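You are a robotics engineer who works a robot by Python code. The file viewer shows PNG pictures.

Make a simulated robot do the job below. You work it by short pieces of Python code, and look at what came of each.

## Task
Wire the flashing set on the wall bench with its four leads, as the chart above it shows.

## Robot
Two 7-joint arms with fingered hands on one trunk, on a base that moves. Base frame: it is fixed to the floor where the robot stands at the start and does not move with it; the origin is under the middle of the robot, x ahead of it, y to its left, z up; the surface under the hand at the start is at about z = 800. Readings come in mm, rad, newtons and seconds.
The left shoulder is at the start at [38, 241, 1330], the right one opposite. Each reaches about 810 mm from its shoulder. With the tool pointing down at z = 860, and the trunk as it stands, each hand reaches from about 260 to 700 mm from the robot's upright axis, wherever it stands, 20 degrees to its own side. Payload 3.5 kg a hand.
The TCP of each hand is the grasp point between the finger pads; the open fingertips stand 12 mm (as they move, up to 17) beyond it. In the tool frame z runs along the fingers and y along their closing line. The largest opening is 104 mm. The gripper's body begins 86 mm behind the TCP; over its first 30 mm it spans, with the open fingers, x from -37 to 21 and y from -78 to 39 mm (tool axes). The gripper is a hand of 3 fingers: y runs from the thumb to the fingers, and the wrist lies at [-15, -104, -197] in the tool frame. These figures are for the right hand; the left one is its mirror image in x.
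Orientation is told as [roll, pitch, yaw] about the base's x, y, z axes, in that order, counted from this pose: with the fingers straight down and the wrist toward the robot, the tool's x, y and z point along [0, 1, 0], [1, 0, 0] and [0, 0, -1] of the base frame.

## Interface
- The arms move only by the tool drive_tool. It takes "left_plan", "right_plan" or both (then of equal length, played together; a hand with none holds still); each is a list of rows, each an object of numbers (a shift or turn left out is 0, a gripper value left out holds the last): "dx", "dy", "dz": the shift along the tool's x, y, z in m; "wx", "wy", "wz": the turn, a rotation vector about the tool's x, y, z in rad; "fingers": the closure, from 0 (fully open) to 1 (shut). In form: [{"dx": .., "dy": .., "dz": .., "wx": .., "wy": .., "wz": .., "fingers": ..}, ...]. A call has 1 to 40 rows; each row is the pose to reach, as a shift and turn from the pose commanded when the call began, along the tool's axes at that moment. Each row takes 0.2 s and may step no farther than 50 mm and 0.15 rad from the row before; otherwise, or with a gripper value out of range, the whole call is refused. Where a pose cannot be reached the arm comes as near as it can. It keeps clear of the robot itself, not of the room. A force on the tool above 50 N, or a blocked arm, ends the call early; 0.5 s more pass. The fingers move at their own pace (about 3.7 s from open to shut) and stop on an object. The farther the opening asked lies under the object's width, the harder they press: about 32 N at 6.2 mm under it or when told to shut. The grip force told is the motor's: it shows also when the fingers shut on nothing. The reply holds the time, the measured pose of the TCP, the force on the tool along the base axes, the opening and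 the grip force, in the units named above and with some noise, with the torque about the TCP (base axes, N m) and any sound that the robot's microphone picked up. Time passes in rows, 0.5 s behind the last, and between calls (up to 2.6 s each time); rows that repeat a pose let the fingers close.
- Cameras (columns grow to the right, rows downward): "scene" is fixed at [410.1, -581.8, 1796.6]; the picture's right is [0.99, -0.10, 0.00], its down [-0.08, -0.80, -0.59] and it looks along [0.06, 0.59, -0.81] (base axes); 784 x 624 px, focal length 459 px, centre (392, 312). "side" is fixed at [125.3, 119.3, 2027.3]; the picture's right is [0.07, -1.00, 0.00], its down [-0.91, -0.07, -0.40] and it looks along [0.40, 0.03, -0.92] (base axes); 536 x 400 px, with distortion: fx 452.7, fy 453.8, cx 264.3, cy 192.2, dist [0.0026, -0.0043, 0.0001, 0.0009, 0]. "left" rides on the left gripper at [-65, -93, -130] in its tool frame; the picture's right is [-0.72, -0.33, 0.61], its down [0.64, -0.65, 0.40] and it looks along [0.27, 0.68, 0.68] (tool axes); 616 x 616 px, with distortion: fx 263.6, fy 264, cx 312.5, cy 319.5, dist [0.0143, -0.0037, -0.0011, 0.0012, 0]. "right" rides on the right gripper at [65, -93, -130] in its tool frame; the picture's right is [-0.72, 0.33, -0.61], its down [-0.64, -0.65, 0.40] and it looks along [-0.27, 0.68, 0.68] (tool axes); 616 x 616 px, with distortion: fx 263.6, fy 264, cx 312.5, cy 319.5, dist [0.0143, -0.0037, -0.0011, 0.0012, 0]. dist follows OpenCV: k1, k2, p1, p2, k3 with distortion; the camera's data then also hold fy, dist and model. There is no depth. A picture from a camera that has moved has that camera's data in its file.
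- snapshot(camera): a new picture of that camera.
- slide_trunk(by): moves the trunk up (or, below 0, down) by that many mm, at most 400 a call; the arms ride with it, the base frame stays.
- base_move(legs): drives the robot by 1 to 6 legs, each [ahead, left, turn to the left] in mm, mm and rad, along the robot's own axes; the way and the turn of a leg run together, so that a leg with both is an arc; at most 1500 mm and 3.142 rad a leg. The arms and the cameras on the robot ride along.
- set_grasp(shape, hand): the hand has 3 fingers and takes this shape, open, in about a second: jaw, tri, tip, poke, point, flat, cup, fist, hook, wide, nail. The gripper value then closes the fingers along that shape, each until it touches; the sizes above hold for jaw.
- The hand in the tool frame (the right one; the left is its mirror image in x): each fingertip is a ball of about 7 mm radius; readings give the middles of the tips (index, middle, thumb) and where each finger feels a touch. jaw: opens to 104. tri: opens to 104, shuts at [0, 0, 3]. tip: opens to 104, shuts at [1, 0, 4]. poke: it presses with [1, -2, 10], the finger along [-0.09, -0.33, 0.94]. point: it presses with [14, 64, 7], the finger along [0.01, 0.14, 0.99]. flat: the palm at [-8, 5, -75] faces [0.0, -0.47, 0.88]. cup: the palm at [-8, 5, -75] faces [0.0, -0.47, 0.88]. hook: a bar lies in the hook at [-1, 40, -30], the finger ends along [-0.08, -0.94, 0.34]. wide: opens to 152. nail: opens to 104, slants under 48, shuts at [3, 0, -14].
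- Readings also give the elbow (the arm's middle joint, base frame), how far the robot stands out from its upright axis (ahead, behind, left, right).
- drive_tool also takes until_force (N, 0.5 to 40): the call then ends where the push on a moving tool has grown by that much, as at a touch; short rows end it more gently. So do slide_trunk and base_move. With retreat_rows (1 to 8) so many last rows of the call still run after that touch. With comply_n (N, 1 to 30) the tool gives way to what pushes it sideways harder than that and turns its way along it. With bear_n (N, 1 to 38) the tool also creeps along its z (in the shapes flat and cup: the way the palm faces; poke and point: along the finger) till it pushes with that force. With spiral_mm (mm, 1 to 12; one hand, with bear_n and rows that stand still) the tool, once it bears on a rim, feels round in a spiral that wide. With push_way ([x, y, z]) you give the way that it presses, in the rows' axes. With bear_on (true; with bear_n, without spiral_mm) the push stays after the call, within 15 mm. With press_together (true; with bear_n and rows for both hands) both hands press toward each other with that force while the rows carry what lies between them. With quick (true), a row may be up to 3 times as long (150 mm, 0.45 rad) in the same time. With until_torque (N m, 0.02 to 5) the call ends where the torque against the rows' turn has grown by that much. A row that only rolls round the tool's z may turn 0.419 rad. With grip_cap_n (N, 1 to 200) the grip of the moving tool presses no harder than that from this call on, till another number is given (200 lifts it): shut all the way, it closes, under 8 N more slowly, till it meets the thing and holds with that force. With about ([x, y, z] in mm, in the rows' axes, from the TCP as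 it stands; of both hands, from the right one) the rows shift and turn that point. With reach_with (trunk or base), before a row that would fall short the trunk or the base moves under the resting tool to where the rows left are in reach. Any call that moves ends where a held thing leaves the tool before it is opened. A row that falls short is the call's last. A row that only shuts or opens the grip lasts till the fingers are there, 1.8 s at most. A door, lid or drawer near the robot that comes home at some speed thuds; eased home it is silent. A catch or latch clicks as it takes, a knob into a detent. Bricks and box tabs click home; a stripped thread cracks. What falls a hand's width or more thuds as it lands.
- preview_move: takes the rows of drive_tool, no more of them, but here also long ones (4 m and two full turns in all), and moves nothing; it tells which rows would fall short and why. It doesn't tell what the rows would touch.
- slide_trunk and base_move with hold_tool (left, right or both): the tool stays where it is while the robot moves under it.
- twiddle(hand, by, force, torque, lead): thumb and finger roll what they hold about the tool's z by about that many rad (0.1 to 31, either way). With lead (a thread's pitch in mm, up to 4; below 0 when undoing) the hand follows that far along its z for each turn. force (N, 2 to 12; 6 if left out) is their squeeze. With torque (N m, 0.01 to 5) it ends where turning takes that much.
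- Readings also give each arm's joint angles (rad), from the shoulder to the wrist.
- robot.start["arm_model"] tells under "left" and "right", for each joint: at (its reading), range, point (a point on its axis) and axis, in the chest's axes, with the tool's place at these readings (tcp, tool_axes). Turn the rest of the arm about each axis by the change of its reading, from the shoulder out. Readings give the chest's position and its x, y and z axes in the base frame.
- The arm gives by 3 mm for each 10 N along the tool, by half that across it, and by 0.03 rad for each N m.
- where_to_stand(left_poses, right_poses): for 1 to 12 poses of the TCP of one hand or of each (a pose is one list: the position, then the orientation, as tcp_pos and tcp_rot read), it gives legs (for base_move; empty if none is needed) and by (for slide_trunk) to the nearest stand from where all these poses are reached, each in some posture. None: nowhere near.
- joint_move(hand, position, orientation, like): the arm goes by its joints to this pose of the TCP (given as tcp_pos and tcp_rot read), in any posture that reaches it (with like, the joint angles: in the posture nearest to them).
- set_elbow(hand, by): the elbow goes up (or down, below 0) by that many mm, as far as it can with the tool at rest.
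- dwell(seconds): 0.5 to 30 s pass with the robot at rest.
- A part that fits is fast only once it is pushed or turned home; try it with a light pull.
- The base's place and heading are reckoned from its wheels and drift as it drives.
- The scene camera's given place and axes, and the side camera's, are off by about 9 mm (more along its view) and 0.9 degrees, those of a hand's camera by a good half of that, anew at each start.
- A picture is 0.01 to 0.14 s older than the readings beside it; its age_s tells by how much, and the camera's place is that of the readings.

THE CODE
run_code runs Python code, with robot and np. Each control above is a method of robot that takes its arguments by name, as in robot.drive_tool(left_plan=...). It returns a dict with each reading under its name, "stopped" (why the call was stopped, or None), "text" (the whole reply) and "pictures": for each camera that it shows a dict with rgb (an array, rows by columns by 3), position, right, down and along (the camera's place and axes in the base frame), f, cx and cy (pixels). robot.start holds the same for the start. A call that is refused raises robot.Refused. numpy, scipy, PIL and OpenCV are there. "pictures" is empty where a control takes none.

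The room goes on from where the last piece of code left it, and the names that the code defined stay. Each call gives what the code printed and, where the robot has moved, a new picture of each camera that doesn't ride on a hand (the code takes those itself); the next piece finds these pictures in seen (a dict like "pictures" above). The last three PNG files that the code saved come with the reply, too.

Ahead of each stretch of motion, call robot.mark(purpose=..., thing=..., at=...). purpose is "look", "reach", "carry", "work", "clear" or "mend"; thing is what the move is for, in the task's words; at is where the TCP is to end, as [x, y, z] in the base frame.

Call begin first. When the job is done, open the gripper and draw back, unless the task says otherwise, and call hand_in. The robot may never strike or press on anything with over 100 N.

Request:
begin()

```text
The code runs in /workdir/runs/start0.
time: 0.0
left_tcp_pos: [383.9, 142.8, 1070.7]
left_tcp_rot: [-0.001, 0.001, 0.001]
left_contact_force: [0.4, -0.6, 0.4]
left_ft_torque: [-0.02, 0.02, 0.0]
left_width: 103.6
left_gripper_force: 0.0
left_shape: jaw
left_fingertips: [[-6.0, 57.9, 2.5], [11.5, 59.7, 3.9], [0.6, -58.2, 2.7]]
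left_joint angles: [0.278, 0.009, -0.363, 2.405, -0.152, -2.004, 0.272]
left_elbow: [134.9, 232.4, 1042.1]
right_tcp_pos: [449.8, -145.7, 1087.4]
right_tcp_rot: [0.0, 0.0, 0.001]
right_contact_force: [-0.4, 0.5, 0.6]
right_ft_torque: [0.02, 0.03, -0.02]
right_width: 103.6
right_gripper_force: 0.1
right_shape: jaw
right_fingertips: [[5.9, 58.4, 3.7], [-11.0, 59.2, 3.9], [0.4, -59.2, 1.8]]
right_joint angles: [0.623, 0.339, -0.552, 2.175, 0.264, -1.92, 0.686]
right_elbow: [217.1, -324.2, 1098.7]
trunk travel left (down, up): [-425.0, 329.0]
robot x, y, heading: [-2.1, -1.9, -0.001]
stands out: [526.0, 240.0, 298.0, 395.0]
chest position: [18.7, -0.0, 1332.0]
chest axes: [[0.9988, 0.0, -0.0492], [0.0, 1.0, 0.0], [0.0492, 0.0, 0.9988]]
at 0 s; pictures: scene, side
```

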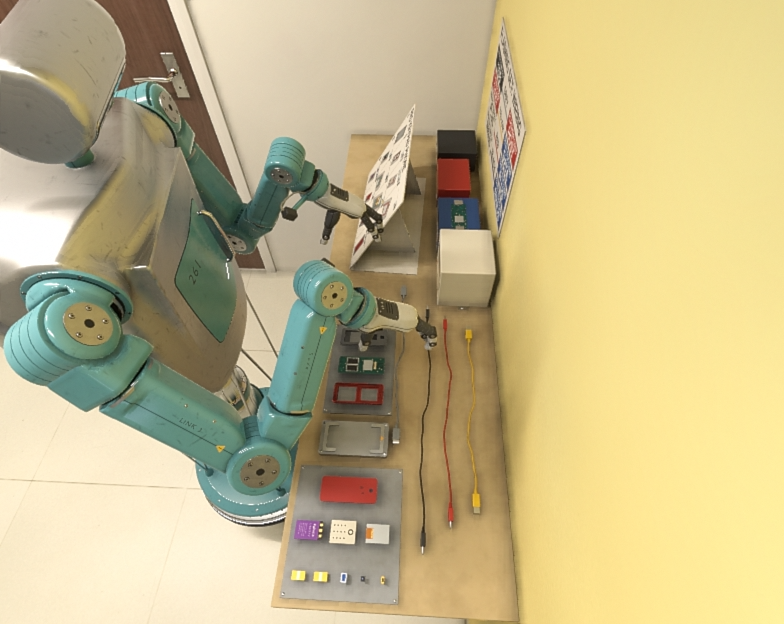

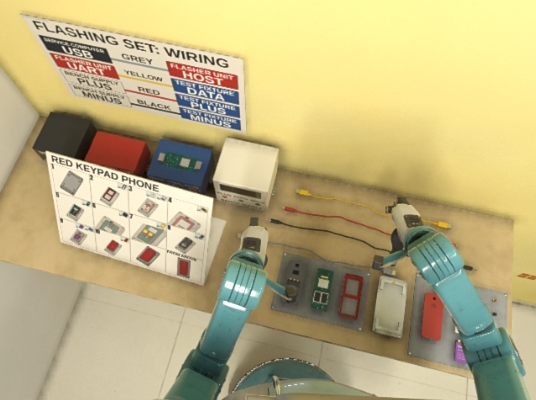

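```python
from PIL import Image
import cv2, json
print(robot.start.keys())
print(robot.start['arm_model'])
def snap(c):
    r=robot.snapshot(camera=c)
    return r['pictures'][c]
P={c:snap(c) for c in ['scene','side','left','right']}
for c in P:
    print(c,{k:v for k,v in P[c].items() if k!='rgb'})
def save(p,name,s=2,box=None):
    im=Image.fromarray(p['rgb'] if isinstance(p,dict) else p)
    if box: im=im.crop(box)
    im=im.resize((int(im.width*s),int(im.height*s)),Image.LANCZOS)
    im.save(name)
save(P['side'],'side.png',3)
save(P['left'],'left.png',2)
save(P['right'],'right.png',2)
```

```text
dict_keys(['stopped', 'text', 'time', 'left_tcp_pos', 'left_tcp_rot', 'left_contact_force', 'left_ft_torque', 'left_width', 'left_gripper_force', 'left_shape', 'left_fingertips', 'left_joint angles', 'left_elbow', 'right_tcp_pos', 'right_tcp_rot', 'right_contact_force', 'right_ft_torque', 'right_width', 'right_gripper_force', 'right_shape', 'right_fingertips', 'right_joint angles', 'right_elbow', 'trunk travel left (down, up)', 'robot x, y, heading', 'stands out', 'chest position', 'chest axes', 'pictures', 'arm_model'])
{'left': {'at': [0.27716, 0.00855, -0.36268, 2.40419, -0.15149, -2.00416, 0.27297], 'range': [[-1.15192, 2.96706], [-0.40143, 2.56563], [-2.56563, 2.56563], [0.03491, 2.51327], [-2.86234, 2.86234], [-2.00713, 2.00713], [-3.00197, 3.00197]], 'point': [[20.0, 173.5, 0.0], [20.0, 240.5, 0.0], [44.8, 241.3, -87.0], [128.4, 232.9, -282.8], [188.7, 203.7, -217.4], [264.9, 157.3, -50.4], [300.1, 157.4, -92.7]], 'axis': [[0.0, -1.0, 0.0], [0.9618, 0.0, 0.2737], [-0.2737, -0.0085, 0.9618], [-0.3391, -0.9349, -0.1047], [-0.4025, 0.2448, -0.8821], [-0.2069, -0.963, -0.1728], [-0.6402, -0.0003, 0.7682]], 'slides': [False, False, False, False, False, False, False], 'tcp':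 [378.9, 142.3, -242.3], 'tool_axes': [[-0.0002, 1.0, 0.0003], [0.9988, 0.0002, 0.049], [0.049, 0.0003, -0.9988]]}, 'right': {'at': [0.62291, 0.3379, -0.55135, 2.17538, 0.26302, -1.92004, 0.68522], 'range': [[-1.15192, 2.96706], [-0.40143, 2.56563], [-2.56563, 2.56563], [0.03491, 2.51327], [-2.86234, 2.86234], [-2.00713, 2.00713], [-3.00197, 3.00197]], 'point': [[20.0, -173.5, 0.0], [20.0, -240.5, 0.0], [69.8, -270.5, -69.3], [208.8, -326.3, -220.9], [265.0, -273.1, -168.3], [329.3, -160.4, -30.4], [364.5, -160.4, -72.6]], 'axis': [[0.0, -1.0, 0.0], [-0.8121, 0.0, -0.5835], [0.5505, -0.3315, -0.7662], [0.2607, -0.8036, 0.535], [0.3396, 0.5951, 0.7284], [0.4867, -0.7739, 0.4053], [0.64, 0.0001, -0.7684]], 'slides': [False, False, False, False, False, False, False], 'tcp': [443.2, -145.3, -222.3], 'tool_axes': [[-0.0005, 1.0, -0.0003], [0.9988, 0.0006, 0.0487], [0.0487, -0.0003, -0.9988]]}}
scene {'position': array([ 410.1, -581.8, 1796.6]), 'right': array([ 0.9948, -0.1016,  0.    ]), 'down': array([-0.082 , -0.8024, -0.5911]), 'along': array([ 0.0601,  0.5881, -0.8066]), 'f': 459.4, 'cx': 392.0, 'cy': 312.0, 'age_s': 0.111}
side {'position': array([ 125.3,  119.3, 2027.3]), 'right': array([ 0.0744, -0.9972,  0.    ]), 'down': array([-0.9146, -0.0683, -0.3986]), 'along': array([ 0.3975,  0.0297, -0.9171]), 'f': 452.7, 'cx': 264.3, 'cy': 192.2, 'fy': 453.8, 'dist': array([ 0.0026, -0.0043,  0.0001,  0.0009,  0.    ]), 'model': 'radial', 'age_s': 0.114}
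left {'position': array([ 290.5,   76.8, 1200.2]), 'right': array([-0.326 , -0.7188, -0.614 ]), 'down': array([-0.6524,  0.6411, -0.4042]), 'along': array([ 0.6842,  0.2689, -0.678 ]), 'f': 263.6, 'cx': 312.5, 'cy': 319.5, 'fy': 264.0, 'dist': array([ 0.0143, -0.0037, -0.0011,  0.0012,  0.    ]), 'model': 'radial', 'age_s': 0.113}
right {'position': array([ 355.9,  -80. , 1216.9]), 'right': array([ 0.3275, -0.7184,  0.6138]), 'down': array([-0.6525, -0.6417, -0.4031]), 'along': array([ 0.6834, -0.2685, -0.6788]), 'f': 263.6, 'cx': 312.5, 'cy': 319.5, 'fy': 264.0, 'dist': array([ 0.0143, -0.0037, -0.0011,  0.0012,  0.    ]), 'model': 'radial', 'age_s': 0.1}
at 0 s; pictures: side.png, left.png, right.png
```

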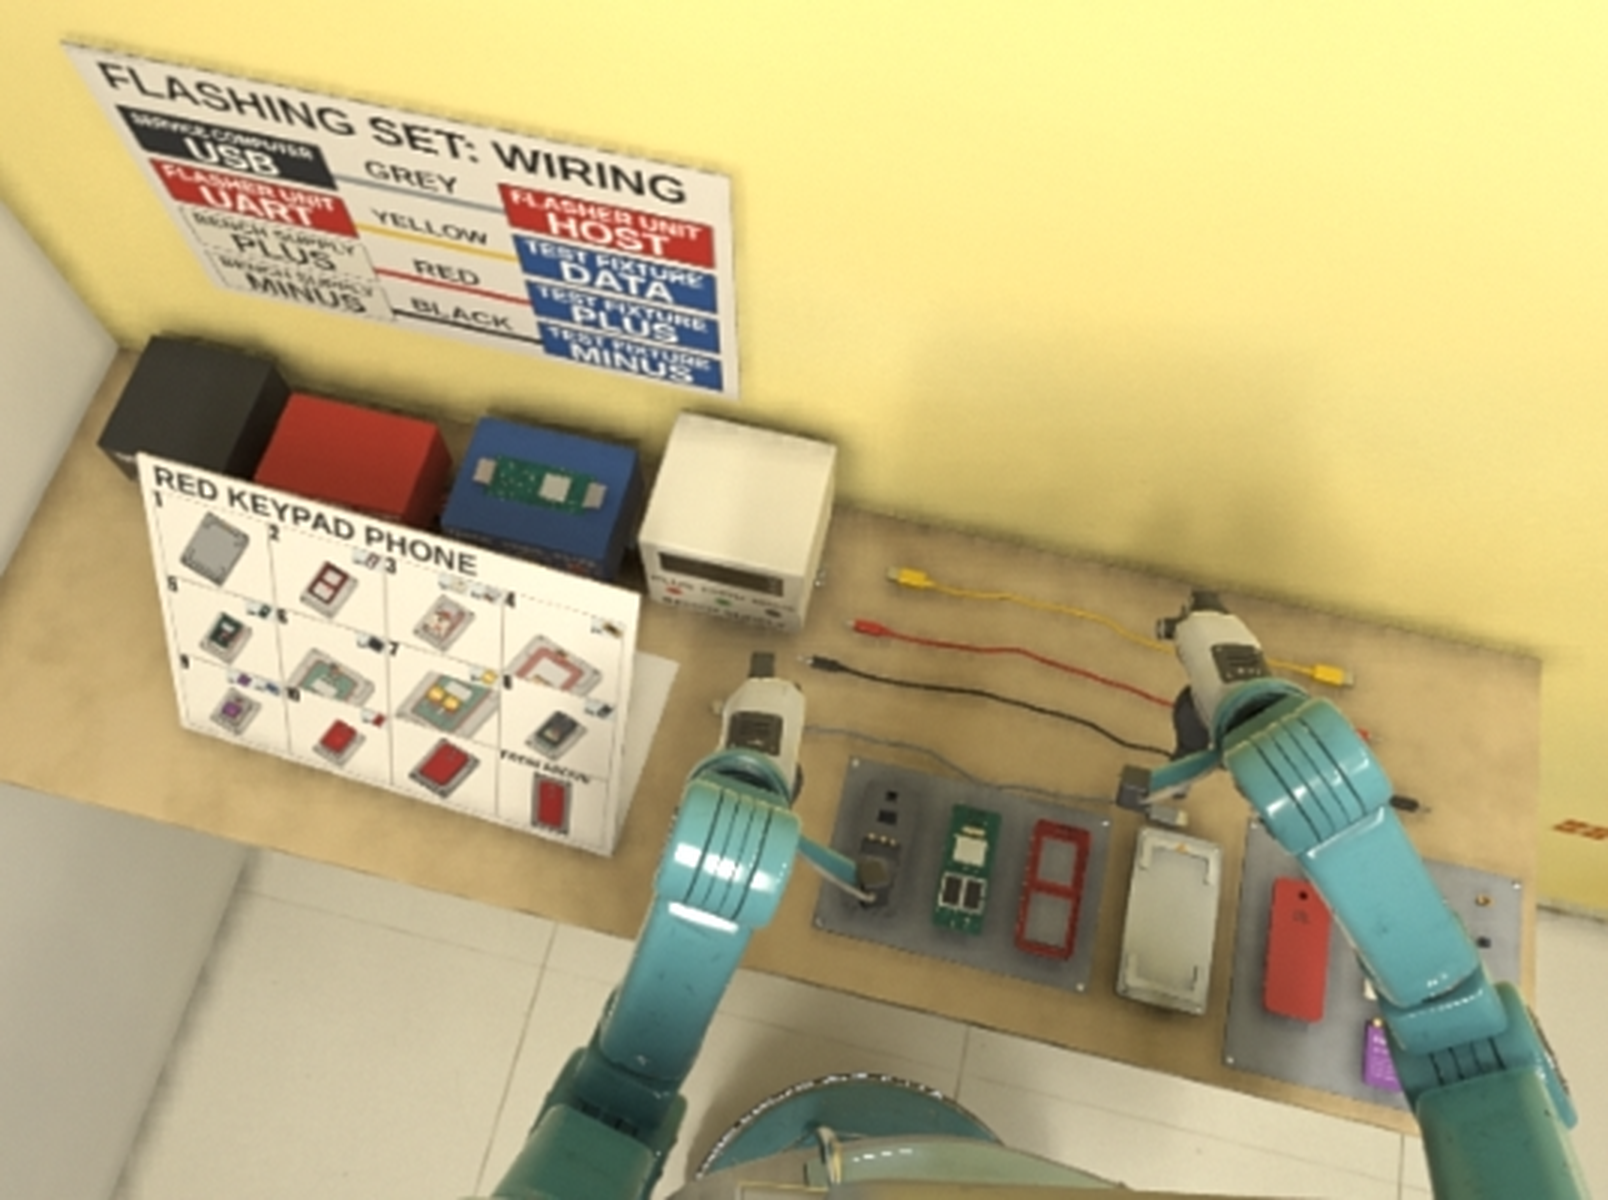

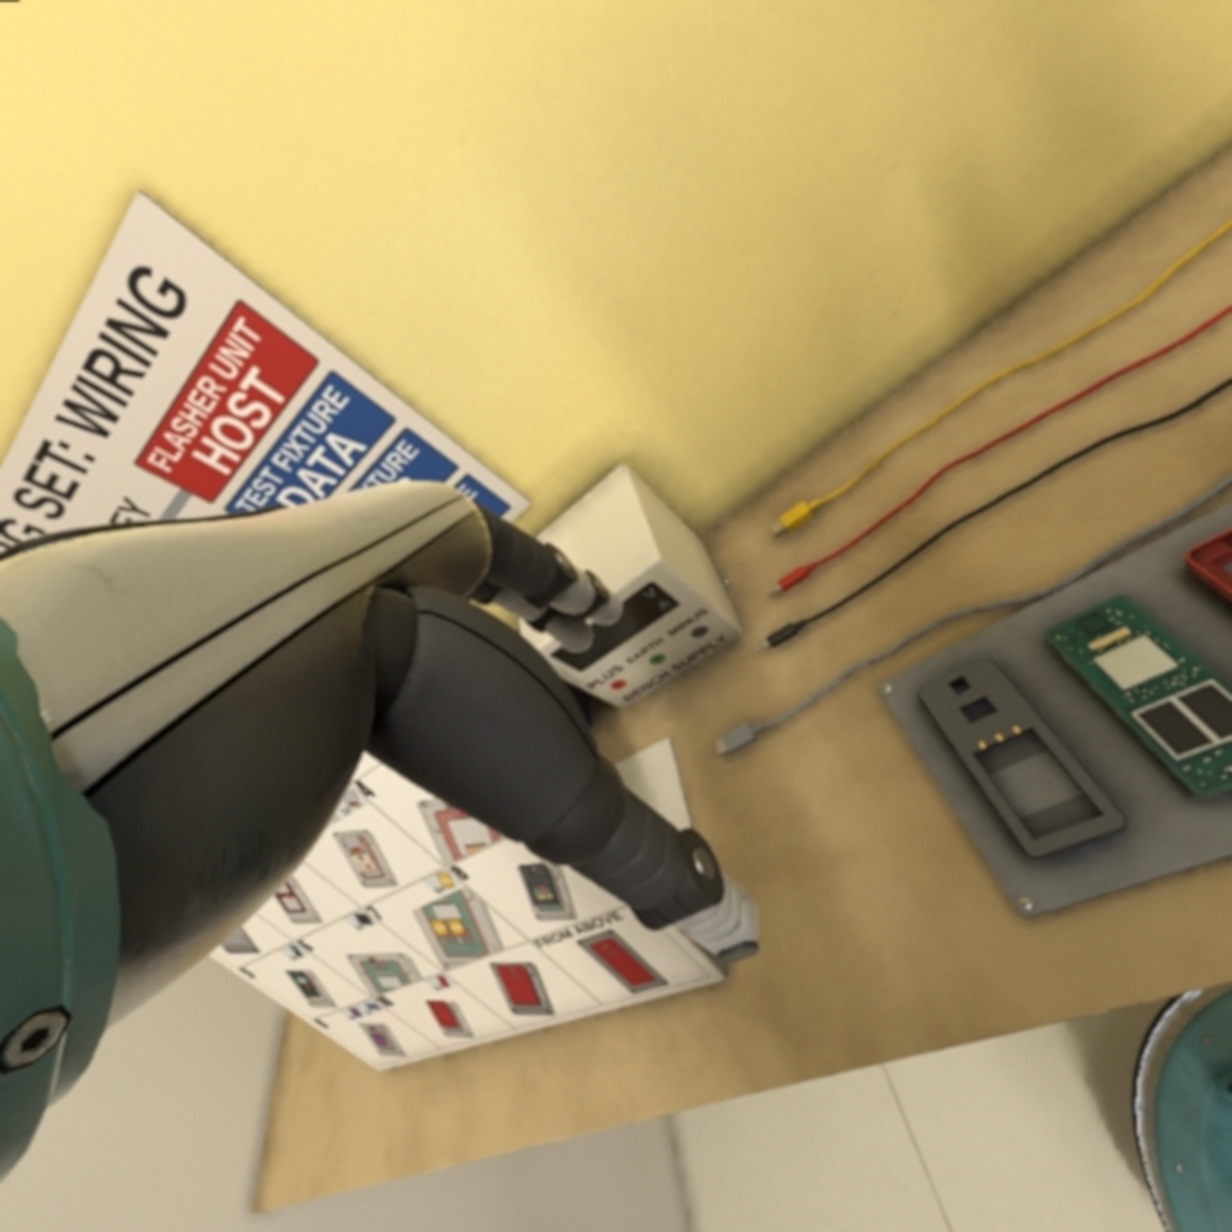

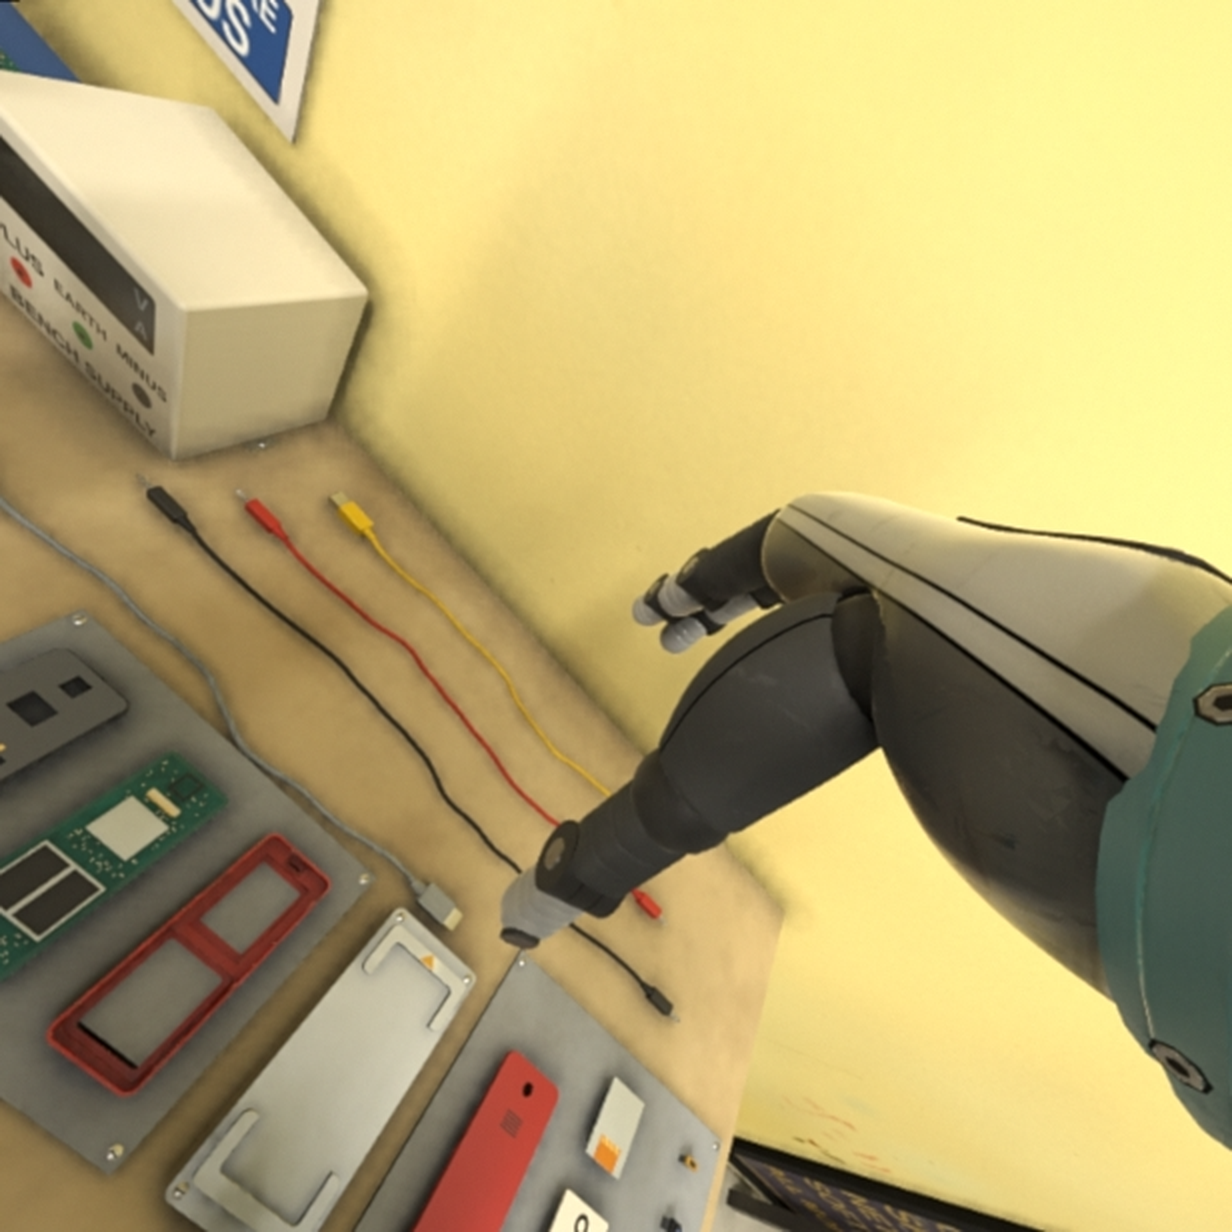

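```python
def avg(c,n=8):
    ps=[snap(c) for _ in range(n)]
    p=dict(ps[-1]); p['rgb']=np.clip(np.mean([q['rgb'].astype(float) for q in ps],0),0,255).astype(np.uint8)
    for k in ['position','right','down','along']:
        p[k]=np.mean([q[k] for q in ps],0)
    return p
P0={c:avg(c) for c in ['scene','side','left','right']}
save(P0['scene'],'a.png',6,(320,90,540,330))
save(P0['scene'],'b.png',4,(280,270,540,620))
save(P0['side'],'c.png',6,(20,90,300,300))
print(robot.snapshot(camera='side')['text'])
```

```text
taken
at 0 s; pictures: a.png, b.png, c.png
```

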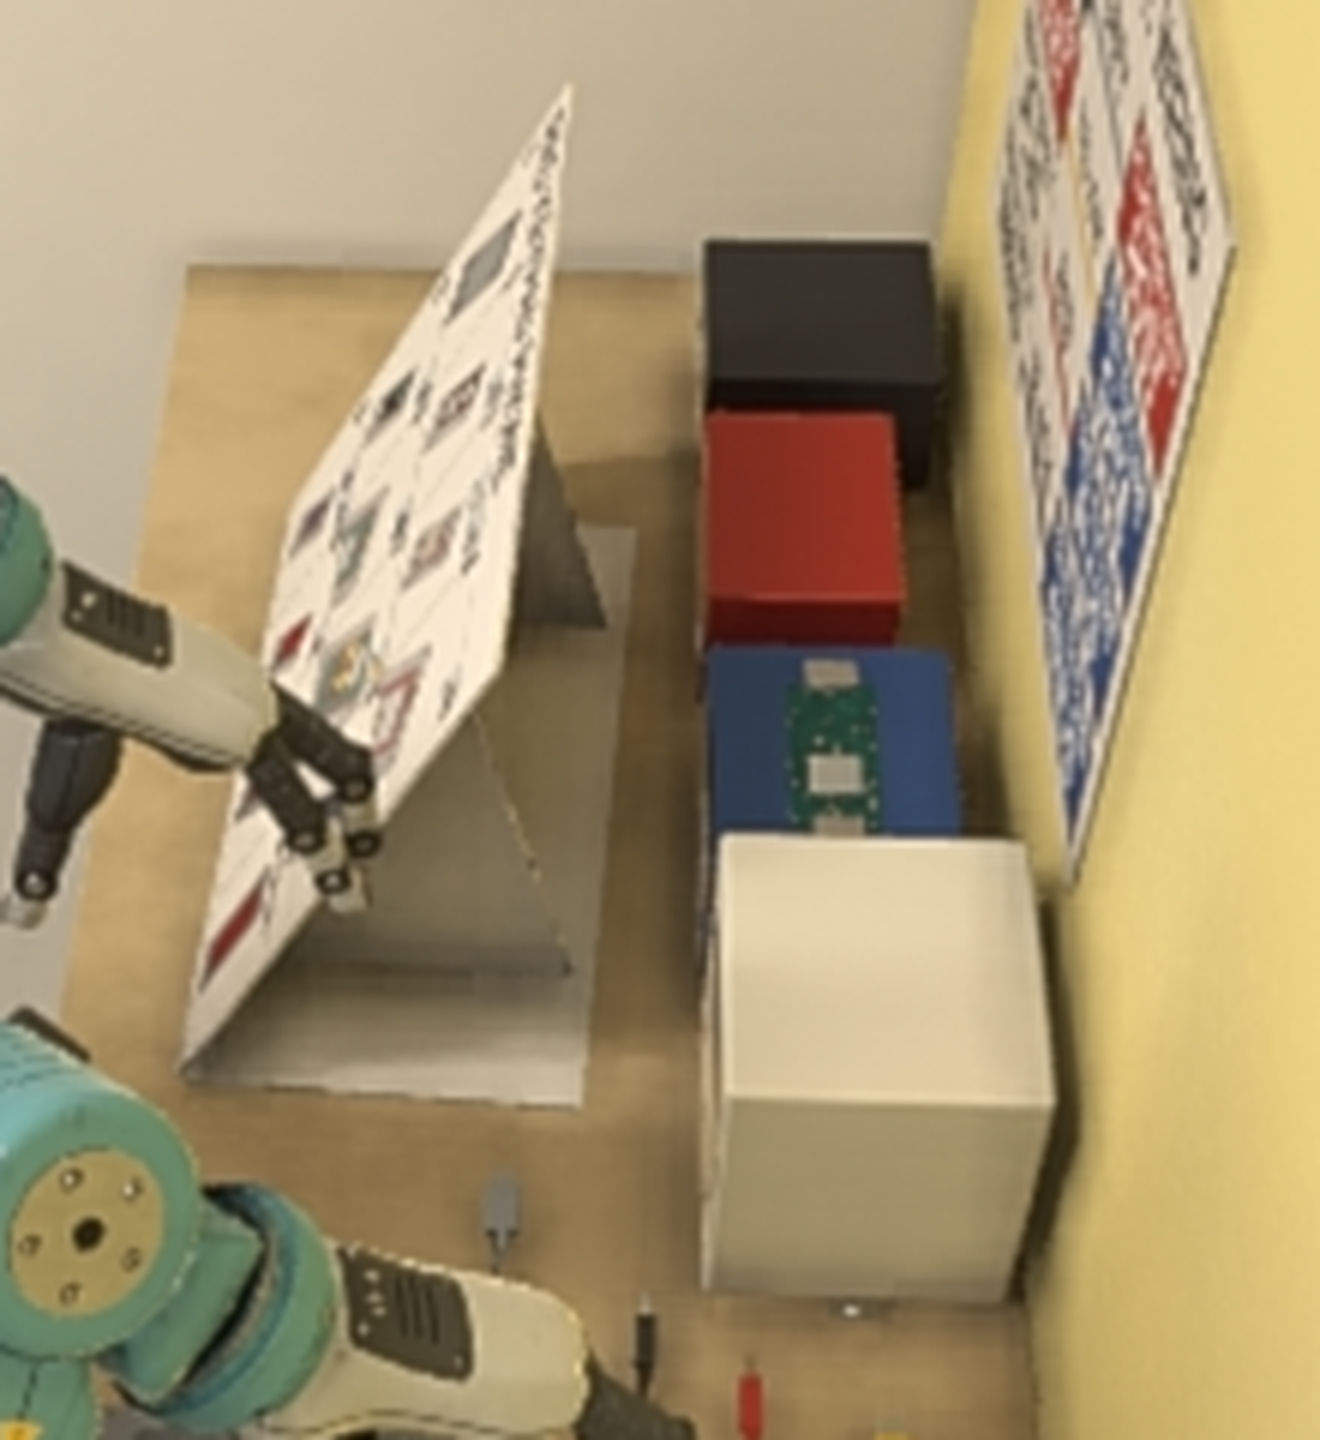

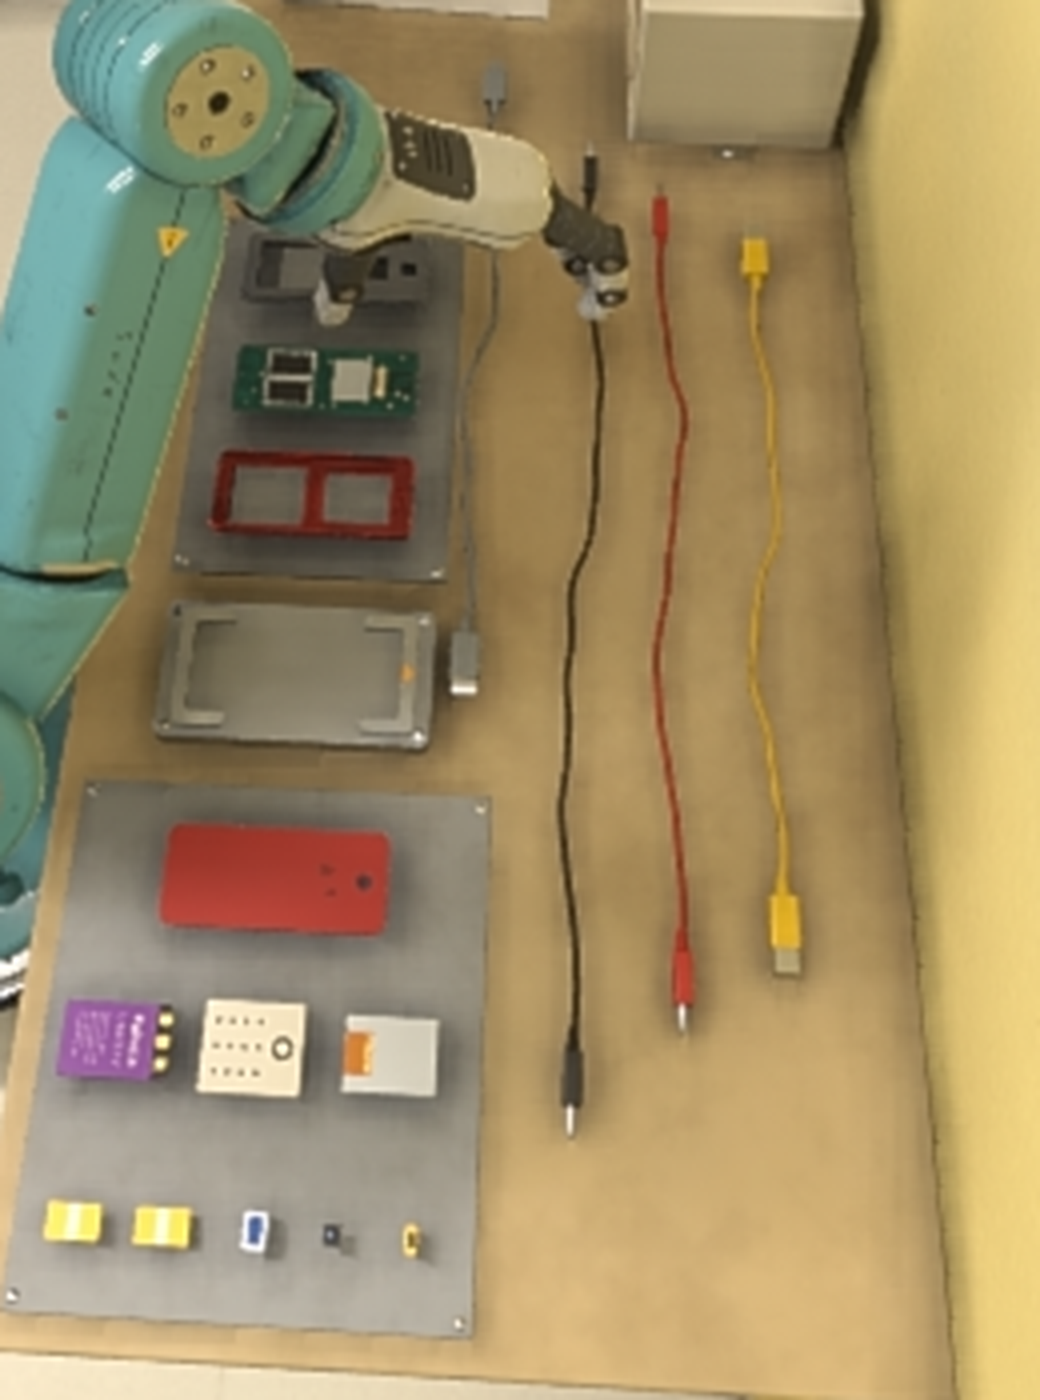

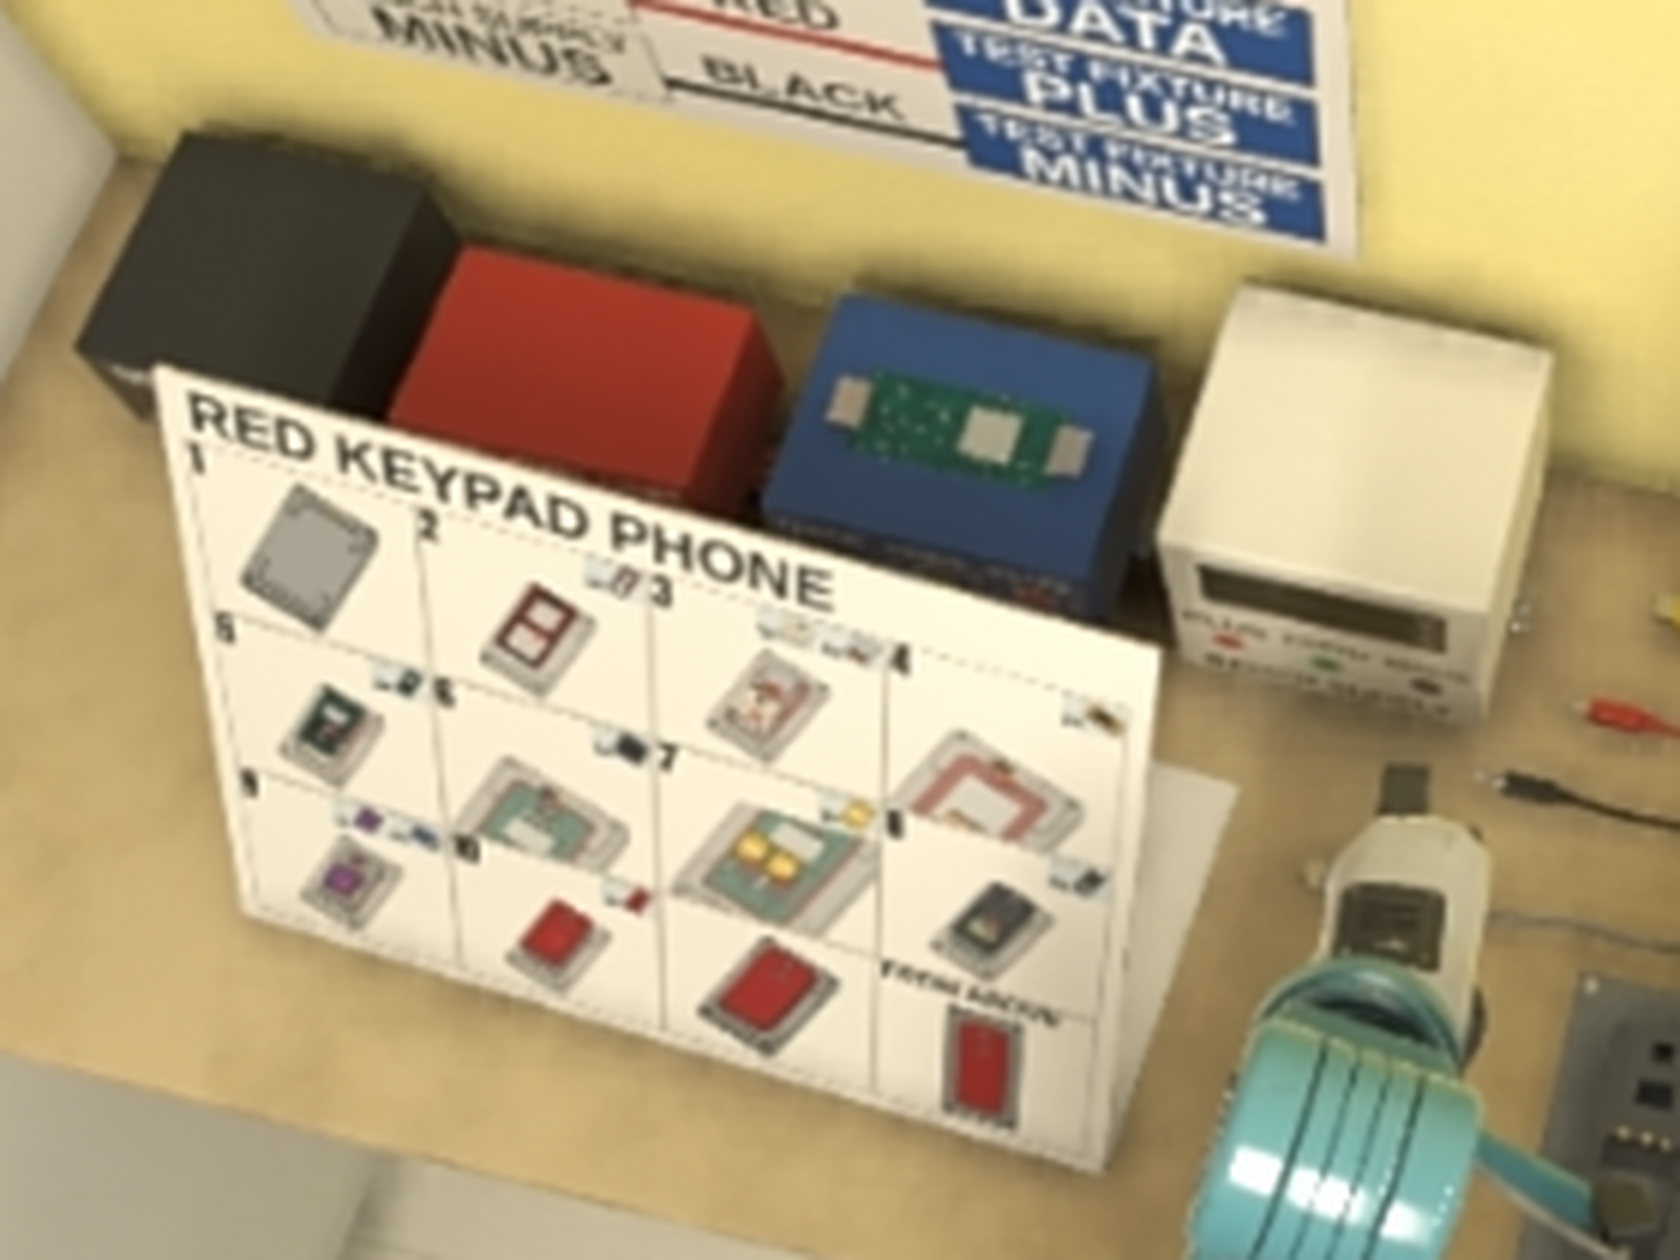

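```python
from scipy.spatial.transform import Rotation as Rot
from scipy.optimize import least_squares
np.set_printoptions(precision=2,suppress=True,linewidth=160)
def Kof(p): return np.array([[p['f'],0,p['cx']],[0,p.get('fy',p['f']),p['cy']],[0,0,1.]])
def Dof(p): return np.array(p.get('dist',np.zeros(5)),float)
def Rof(p):
    R=np.array([p['right'],p['down'],p['along']],float)
    u,s,vt=np.linalg.svd(R); return u@vt
def ray(p,uv):
    n=cv2.undistortPoints(np.array([[uv]],float),Kof(p),Dof(p))[0,0]
    d=Rof(p).T@np.array([n[0],n[1],1]); return np.array(p['position'],float),d/np.linalg.norm(d)
def proj(p,X):
    X=np.atleast_2d(np.array(X,float)); Xc=(X-p['position'])@Rof(p).T
    x=Xc[:,0]/Xc[:,2]; y=Xc[:,1]/Xc[:,2]; k1,k2,p1,p2,k3=Dof(p); r2=x*x+y*y
    rad=1+k1*r2+k2*r2*r2+k3*r2**3
    xd=x*rad+2*p1*x*y+p2*(r2+2*x*x); yd=y*rad+p1*(r2+2*y*y)+2*p2*x*y
    K=Kof(p); uv=np.stack([K[0,0]*xd+K[0,2],K[1,1]*yd+K[1,2]],1)
    uv[(Xc[:,2]<=0)|(r2>6)]=-1e4
    return uv if len(uv)>1 else uv[0]
def onz(p,uv,z):
    o,d=ray(p,uv); return o+d*(z-o[2])/d[2]
def tri(obs):
    A=np.zeros((3,3));b=np.zeros(3)
    for p,uv in obs:
        o,d=ray(p,uv); M=np.eye(3)-np.outer(d,d); A+=M;b+=M@o
    X=np.linalg.solve(A,b)
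    return X,[np.round(proj(p,X)-uv,1) for p,uv in obs]
a=lambda u,v:(P0['scene'],np.array([320+u/6-.5,90+v/6-.5]))
b=lambda u,v:(P0['scene'],np.array([280+u/4-.5,270+v/4-.5]))
c=lambda u,v:(P0['side'],np.array([20+u/6-.5,90+v/6-.5]))
s3=lambda u,v:(P0['side'],np.array([u/3-.5,v/3-.5]))
l=lambda u,v:(P0['left'],np.array([u/2-.5,v/2-.5]))
r=lambda u,v:(P0['right'],np.array([u/2-.5,v/2-.5]))
OBS={
'card_TL':[a(570,85),c(157,367)],
'card_TR':[a(500,668),c(1158,651)],
'card_BR':[a(181,1072),c(1104,1171),l(722,981)],
'card_BL':[a(290,505),c(243,916),l(381,1070)],
'base_backR':[a(581,1106),c(1238,787),l(668,739)],
'psu_TFR':[a(724,1101),c(1487,610),l(661,563),r(186,310)],
'psu_TBR':[a(1055,1104),c(1553,354),l(624,464),r(368,292)],
'psu_TFL':[a(721,838),c(1160,538)],
'psu_TBL':[a(1023,842),c(1243,284),r(212,106)],
'psu_BFR':[a(704,1290),c(1480,722),l(742,638),r(173,459)],
'blue_TFL':[a(709,648),c(762,505)],
'blue_TBL':[a(946,651),c(846,294)],
'red_TFR':[a(708,598),c(686,488)],
'red_TBR':[a(903,600),c(753,310)],
'red_TBL':[a(892,414),c(468,248)],
'blk_TFL':[a(704,241),c(76,346)],
'blk_TBL':[a(930,243),c(187,132)],
'blk_TBR':[a(943,383),c(421,180)],
'screw1':[s3(855,763),l(888,688),r(79,620)],
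'screw2':[s3(1104,823),b(437,574),r(365,879)],
'screw3':[s3(1080,987),b(181,561),r(114,1153)],
'screw4':[s3(819,921),l(1026,904)],
'screw5':[s3(1516,886),b(459,1323),r(714,1146)],
'screw6':[b(480,807),r(521,962)],
'psu_screw':[a(850,1309),c(1519,622),l(727,580),r(261,445)],
'yelA':[b(754,256),s3(912,577),l(795,515),r(354,517)],
'redA':[b(660,216),s3(867,627),l(792,578),r(262,514)],
'blkA':[b(590,173),s3(826,663),l(781,635),r(165,503)],
'gryA':[b(495,88),l(738,738)],
'gryB':[b(465,655),r(436,901)],
'blkB':[b(572,1078),s3(1405,803),r(659,1000)],
'redB':[b(682,977),r(648,905)],
'yelB':[b(786,921),s3(1326,674)],
'tableFL':[a(188,266),l(254,1214)],
'tableBR':[s3(1541,659),r(783,912)],
}
for k,o in OBS.items():
    X,e=tri(o); print(k,X,e)
```

```text
card_TL [ 603.83  675.85 1081.31] [array([-0.,  0.]), array([-0. , -0.1])]
card_TR [ 519.94  268.43 1071.21] [array([-1.2,  0.7]), array([-0.2, -1.4])]
card_BR [373.52 299.53 802.19] [array([-1.6,  3.3]), array([ 1.4, -0.4]), array([-8.7,  0.6])]
card_BL [463.26 725.6  796.57] [array([0.9, 3.8]), array([-0.3, -0.4]), array([-6. ,  3.7])]
base_backR [561.46 256.49 803.64] [array([-1.3,  3.6]), array([ 2.1, -0.7]), array([-7.3,  2.3])]
psu_TFR [601.53 140.1  936.13] [array([-0.6,  3.9]), array([2.6, 0.3]), array([-7.7,  2.6]), array([-2.1, -3.2])]
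psu_TBR [730.82 118.45 940.51] [array([-1.8,  4.9]), array([ 2.8, -0.5]), array([-6.5,  3.7]), array([ 0.3, -3.8])]
psu_TFL [623.6  293.06 946.93] [array([-0.9,  0.5]), array([-0.1, -1. ])]
psu_TBL [756.53 271.23 941.68] [array([-0.2,  3.5]), array([-0.2, -0.8]), array([-4.1, -8.1])]
psu_BFR [600.96 142.61 802.33] [array([-1.7,  4.1]), array([2.3, 0.2]), array([-7.4,  1.2]), array([-1.4, -2.5])]
blue_TFL [654.87 490.36 886.16] [array([-0.9,  0.6]), array([-0.2, -1.1])]
blue_TBL [768.65 468.82 891.27] [array([-1.3,  0.9]), array([-0.2, -1.6])]
red_TFR [660.24 526.94 887.5 ] [array([-0.8,  0.5]), array([-0.2, -1. ])]
red_TBR [756.83 512.4  889.28] [array([-1.1,  0.7]), array([-0.2, -1.3])]
red_TBL [777.79 653.93 896.64] [array([-1.3,  0.9]), array([-0.2, -1.7])]
blk_TFL [706.67 826.12 897.43] [array([-0.4,  0.3]), array([-0.1, -0.6])]
blk_TBL [830.38 805.05 899.42] [array([-1.1,  0.8]), array([-0.2, -1.5])]
blk_TBR [815.07 687.28 891.33] [array([-0.8,  0.6]), array([-0.2, -1.1])]
screw1 [473.43  77.59 802.19] [array([4.1, 0.6]), array([-7.6,  4.1]), array([-0.1,  0.8])]
screw2 [ 440.24 -145.91  799.72] [array([ 1.8, -1.5]), array([-2.9,  1.5]), array([-3. , -4.8])]
screw3 [ 293.37 -122.27  800.89] [array([ 1.8, -1.5]), array([-2.9,  1.1]), array([-3.6, -6.9])]
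screw4 [336.84 103.02 720.76] [array([3.1, 2. ]), array([-9.3, -0.1])]
screw5 [ 411.73 -511.25  797.49] [array([ 0.6, -1.8]), array([-5.3,  1.1]), array([-0.9, -4.9])]
screw6 [ 450.01 -281.58  805.98] [array([-3.2,  1.1]), array([ 1.7, -5.4])]
psu_screw [659.82 123.03 806.25] [array([-3. ,  4.1]), array([ 3.9, -1.8]), array([-6.7,  4.1]), array([-0.6, -3. ])]
yelA [659.82  34.96 815.43] [array([-3. ,  3.9]), array([3.3, 0.3]), array([-7.6,  3.3]), array([ 1. , -3.6])]
redA [607.41  75.42 811.41] [array([-2.6,  3.5]), array([ 3.4, -0.1]), array([-7.9,  3.1]), array([ 0.3, -2.9])]
blkA [567.59 113.77 810.97] [array([-2.5,  3.6]), array([2.9, 0.1]), array([-7.9,  2.6]), array([ 0.6, -3.2])]
gryA [512.73 185.18 820.8 ] [array([-2.3,  3.1]), array([-6.3, -2.1])]
gryB [ 451.89 -199.33  811.4 ] [array([-2.5,  1. ]), array([ 1.8, -4.7])]
blkB [ 478.56 -416.46  802.84] [array([-4.4,  1.5]), array([ 0.2, -1.5]), array([-0.2, -3.8])]
redB [ 541.89 -377.13  805.12] [array([-3.4,  1.7]), array([ 0.8, -4.6])]
yelB [ 602.51 -353.92  798.74] [array([-2.7,  1.4]), array([-0.6, -2.1])]
tableFL [ 421.5  1044.08  755.67] [array([1.8, 1.7]), array([-3.5,  4.9])]
tableBR [ 624.93 -563.77  796.46] [array([0.4, 1. ]), array([ 0.1, -1.4])]
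at 0 s; pictures: none, as the robot has not moved
```

```python
def montage(items,name,cols=4):
    ims=[]
    for p,(u,v),h,s in items:
        im=Image.fromarray(p['rgb']).crop((int(u)-h,int(v)-h,int(u)+h,int(v)+h)).resize((2*h*s,2*h*s),Image.BICUBIC); ims.append(im)
    w=max(i.width for i in ims); rows=(len(ims)+cols-1)//cols
    M=Image.new('RGB',(w*min(cols,len(ims)),w*rows))
    for i,im in enumerate(ims): M.paste(im,((i%cols)*w,(i//cols)*w))
    M.save(name)
R_=P0['right'];S_=P0['scene'];L_=P0['left']
montage([(R_,(82,251),22,8),(R_,(131,257),22,8),(R_,(177,258),22,8),(R_,(218,450),22,8),(S_,(423,542),22,8),(S_,(450,517),22,8),(S_,(476,503),22,8),(S_,(396,435),22,8),(L_,(390,317),22,8),(L_,(396,289),22,8),(L_,(397,257),22,8),(L_,(369,369),22,8)],'a.png')
save(R_,'b.png',6,(0,60,200,240))
```

```text
at 0 s; pictures: a.png, b.png
```

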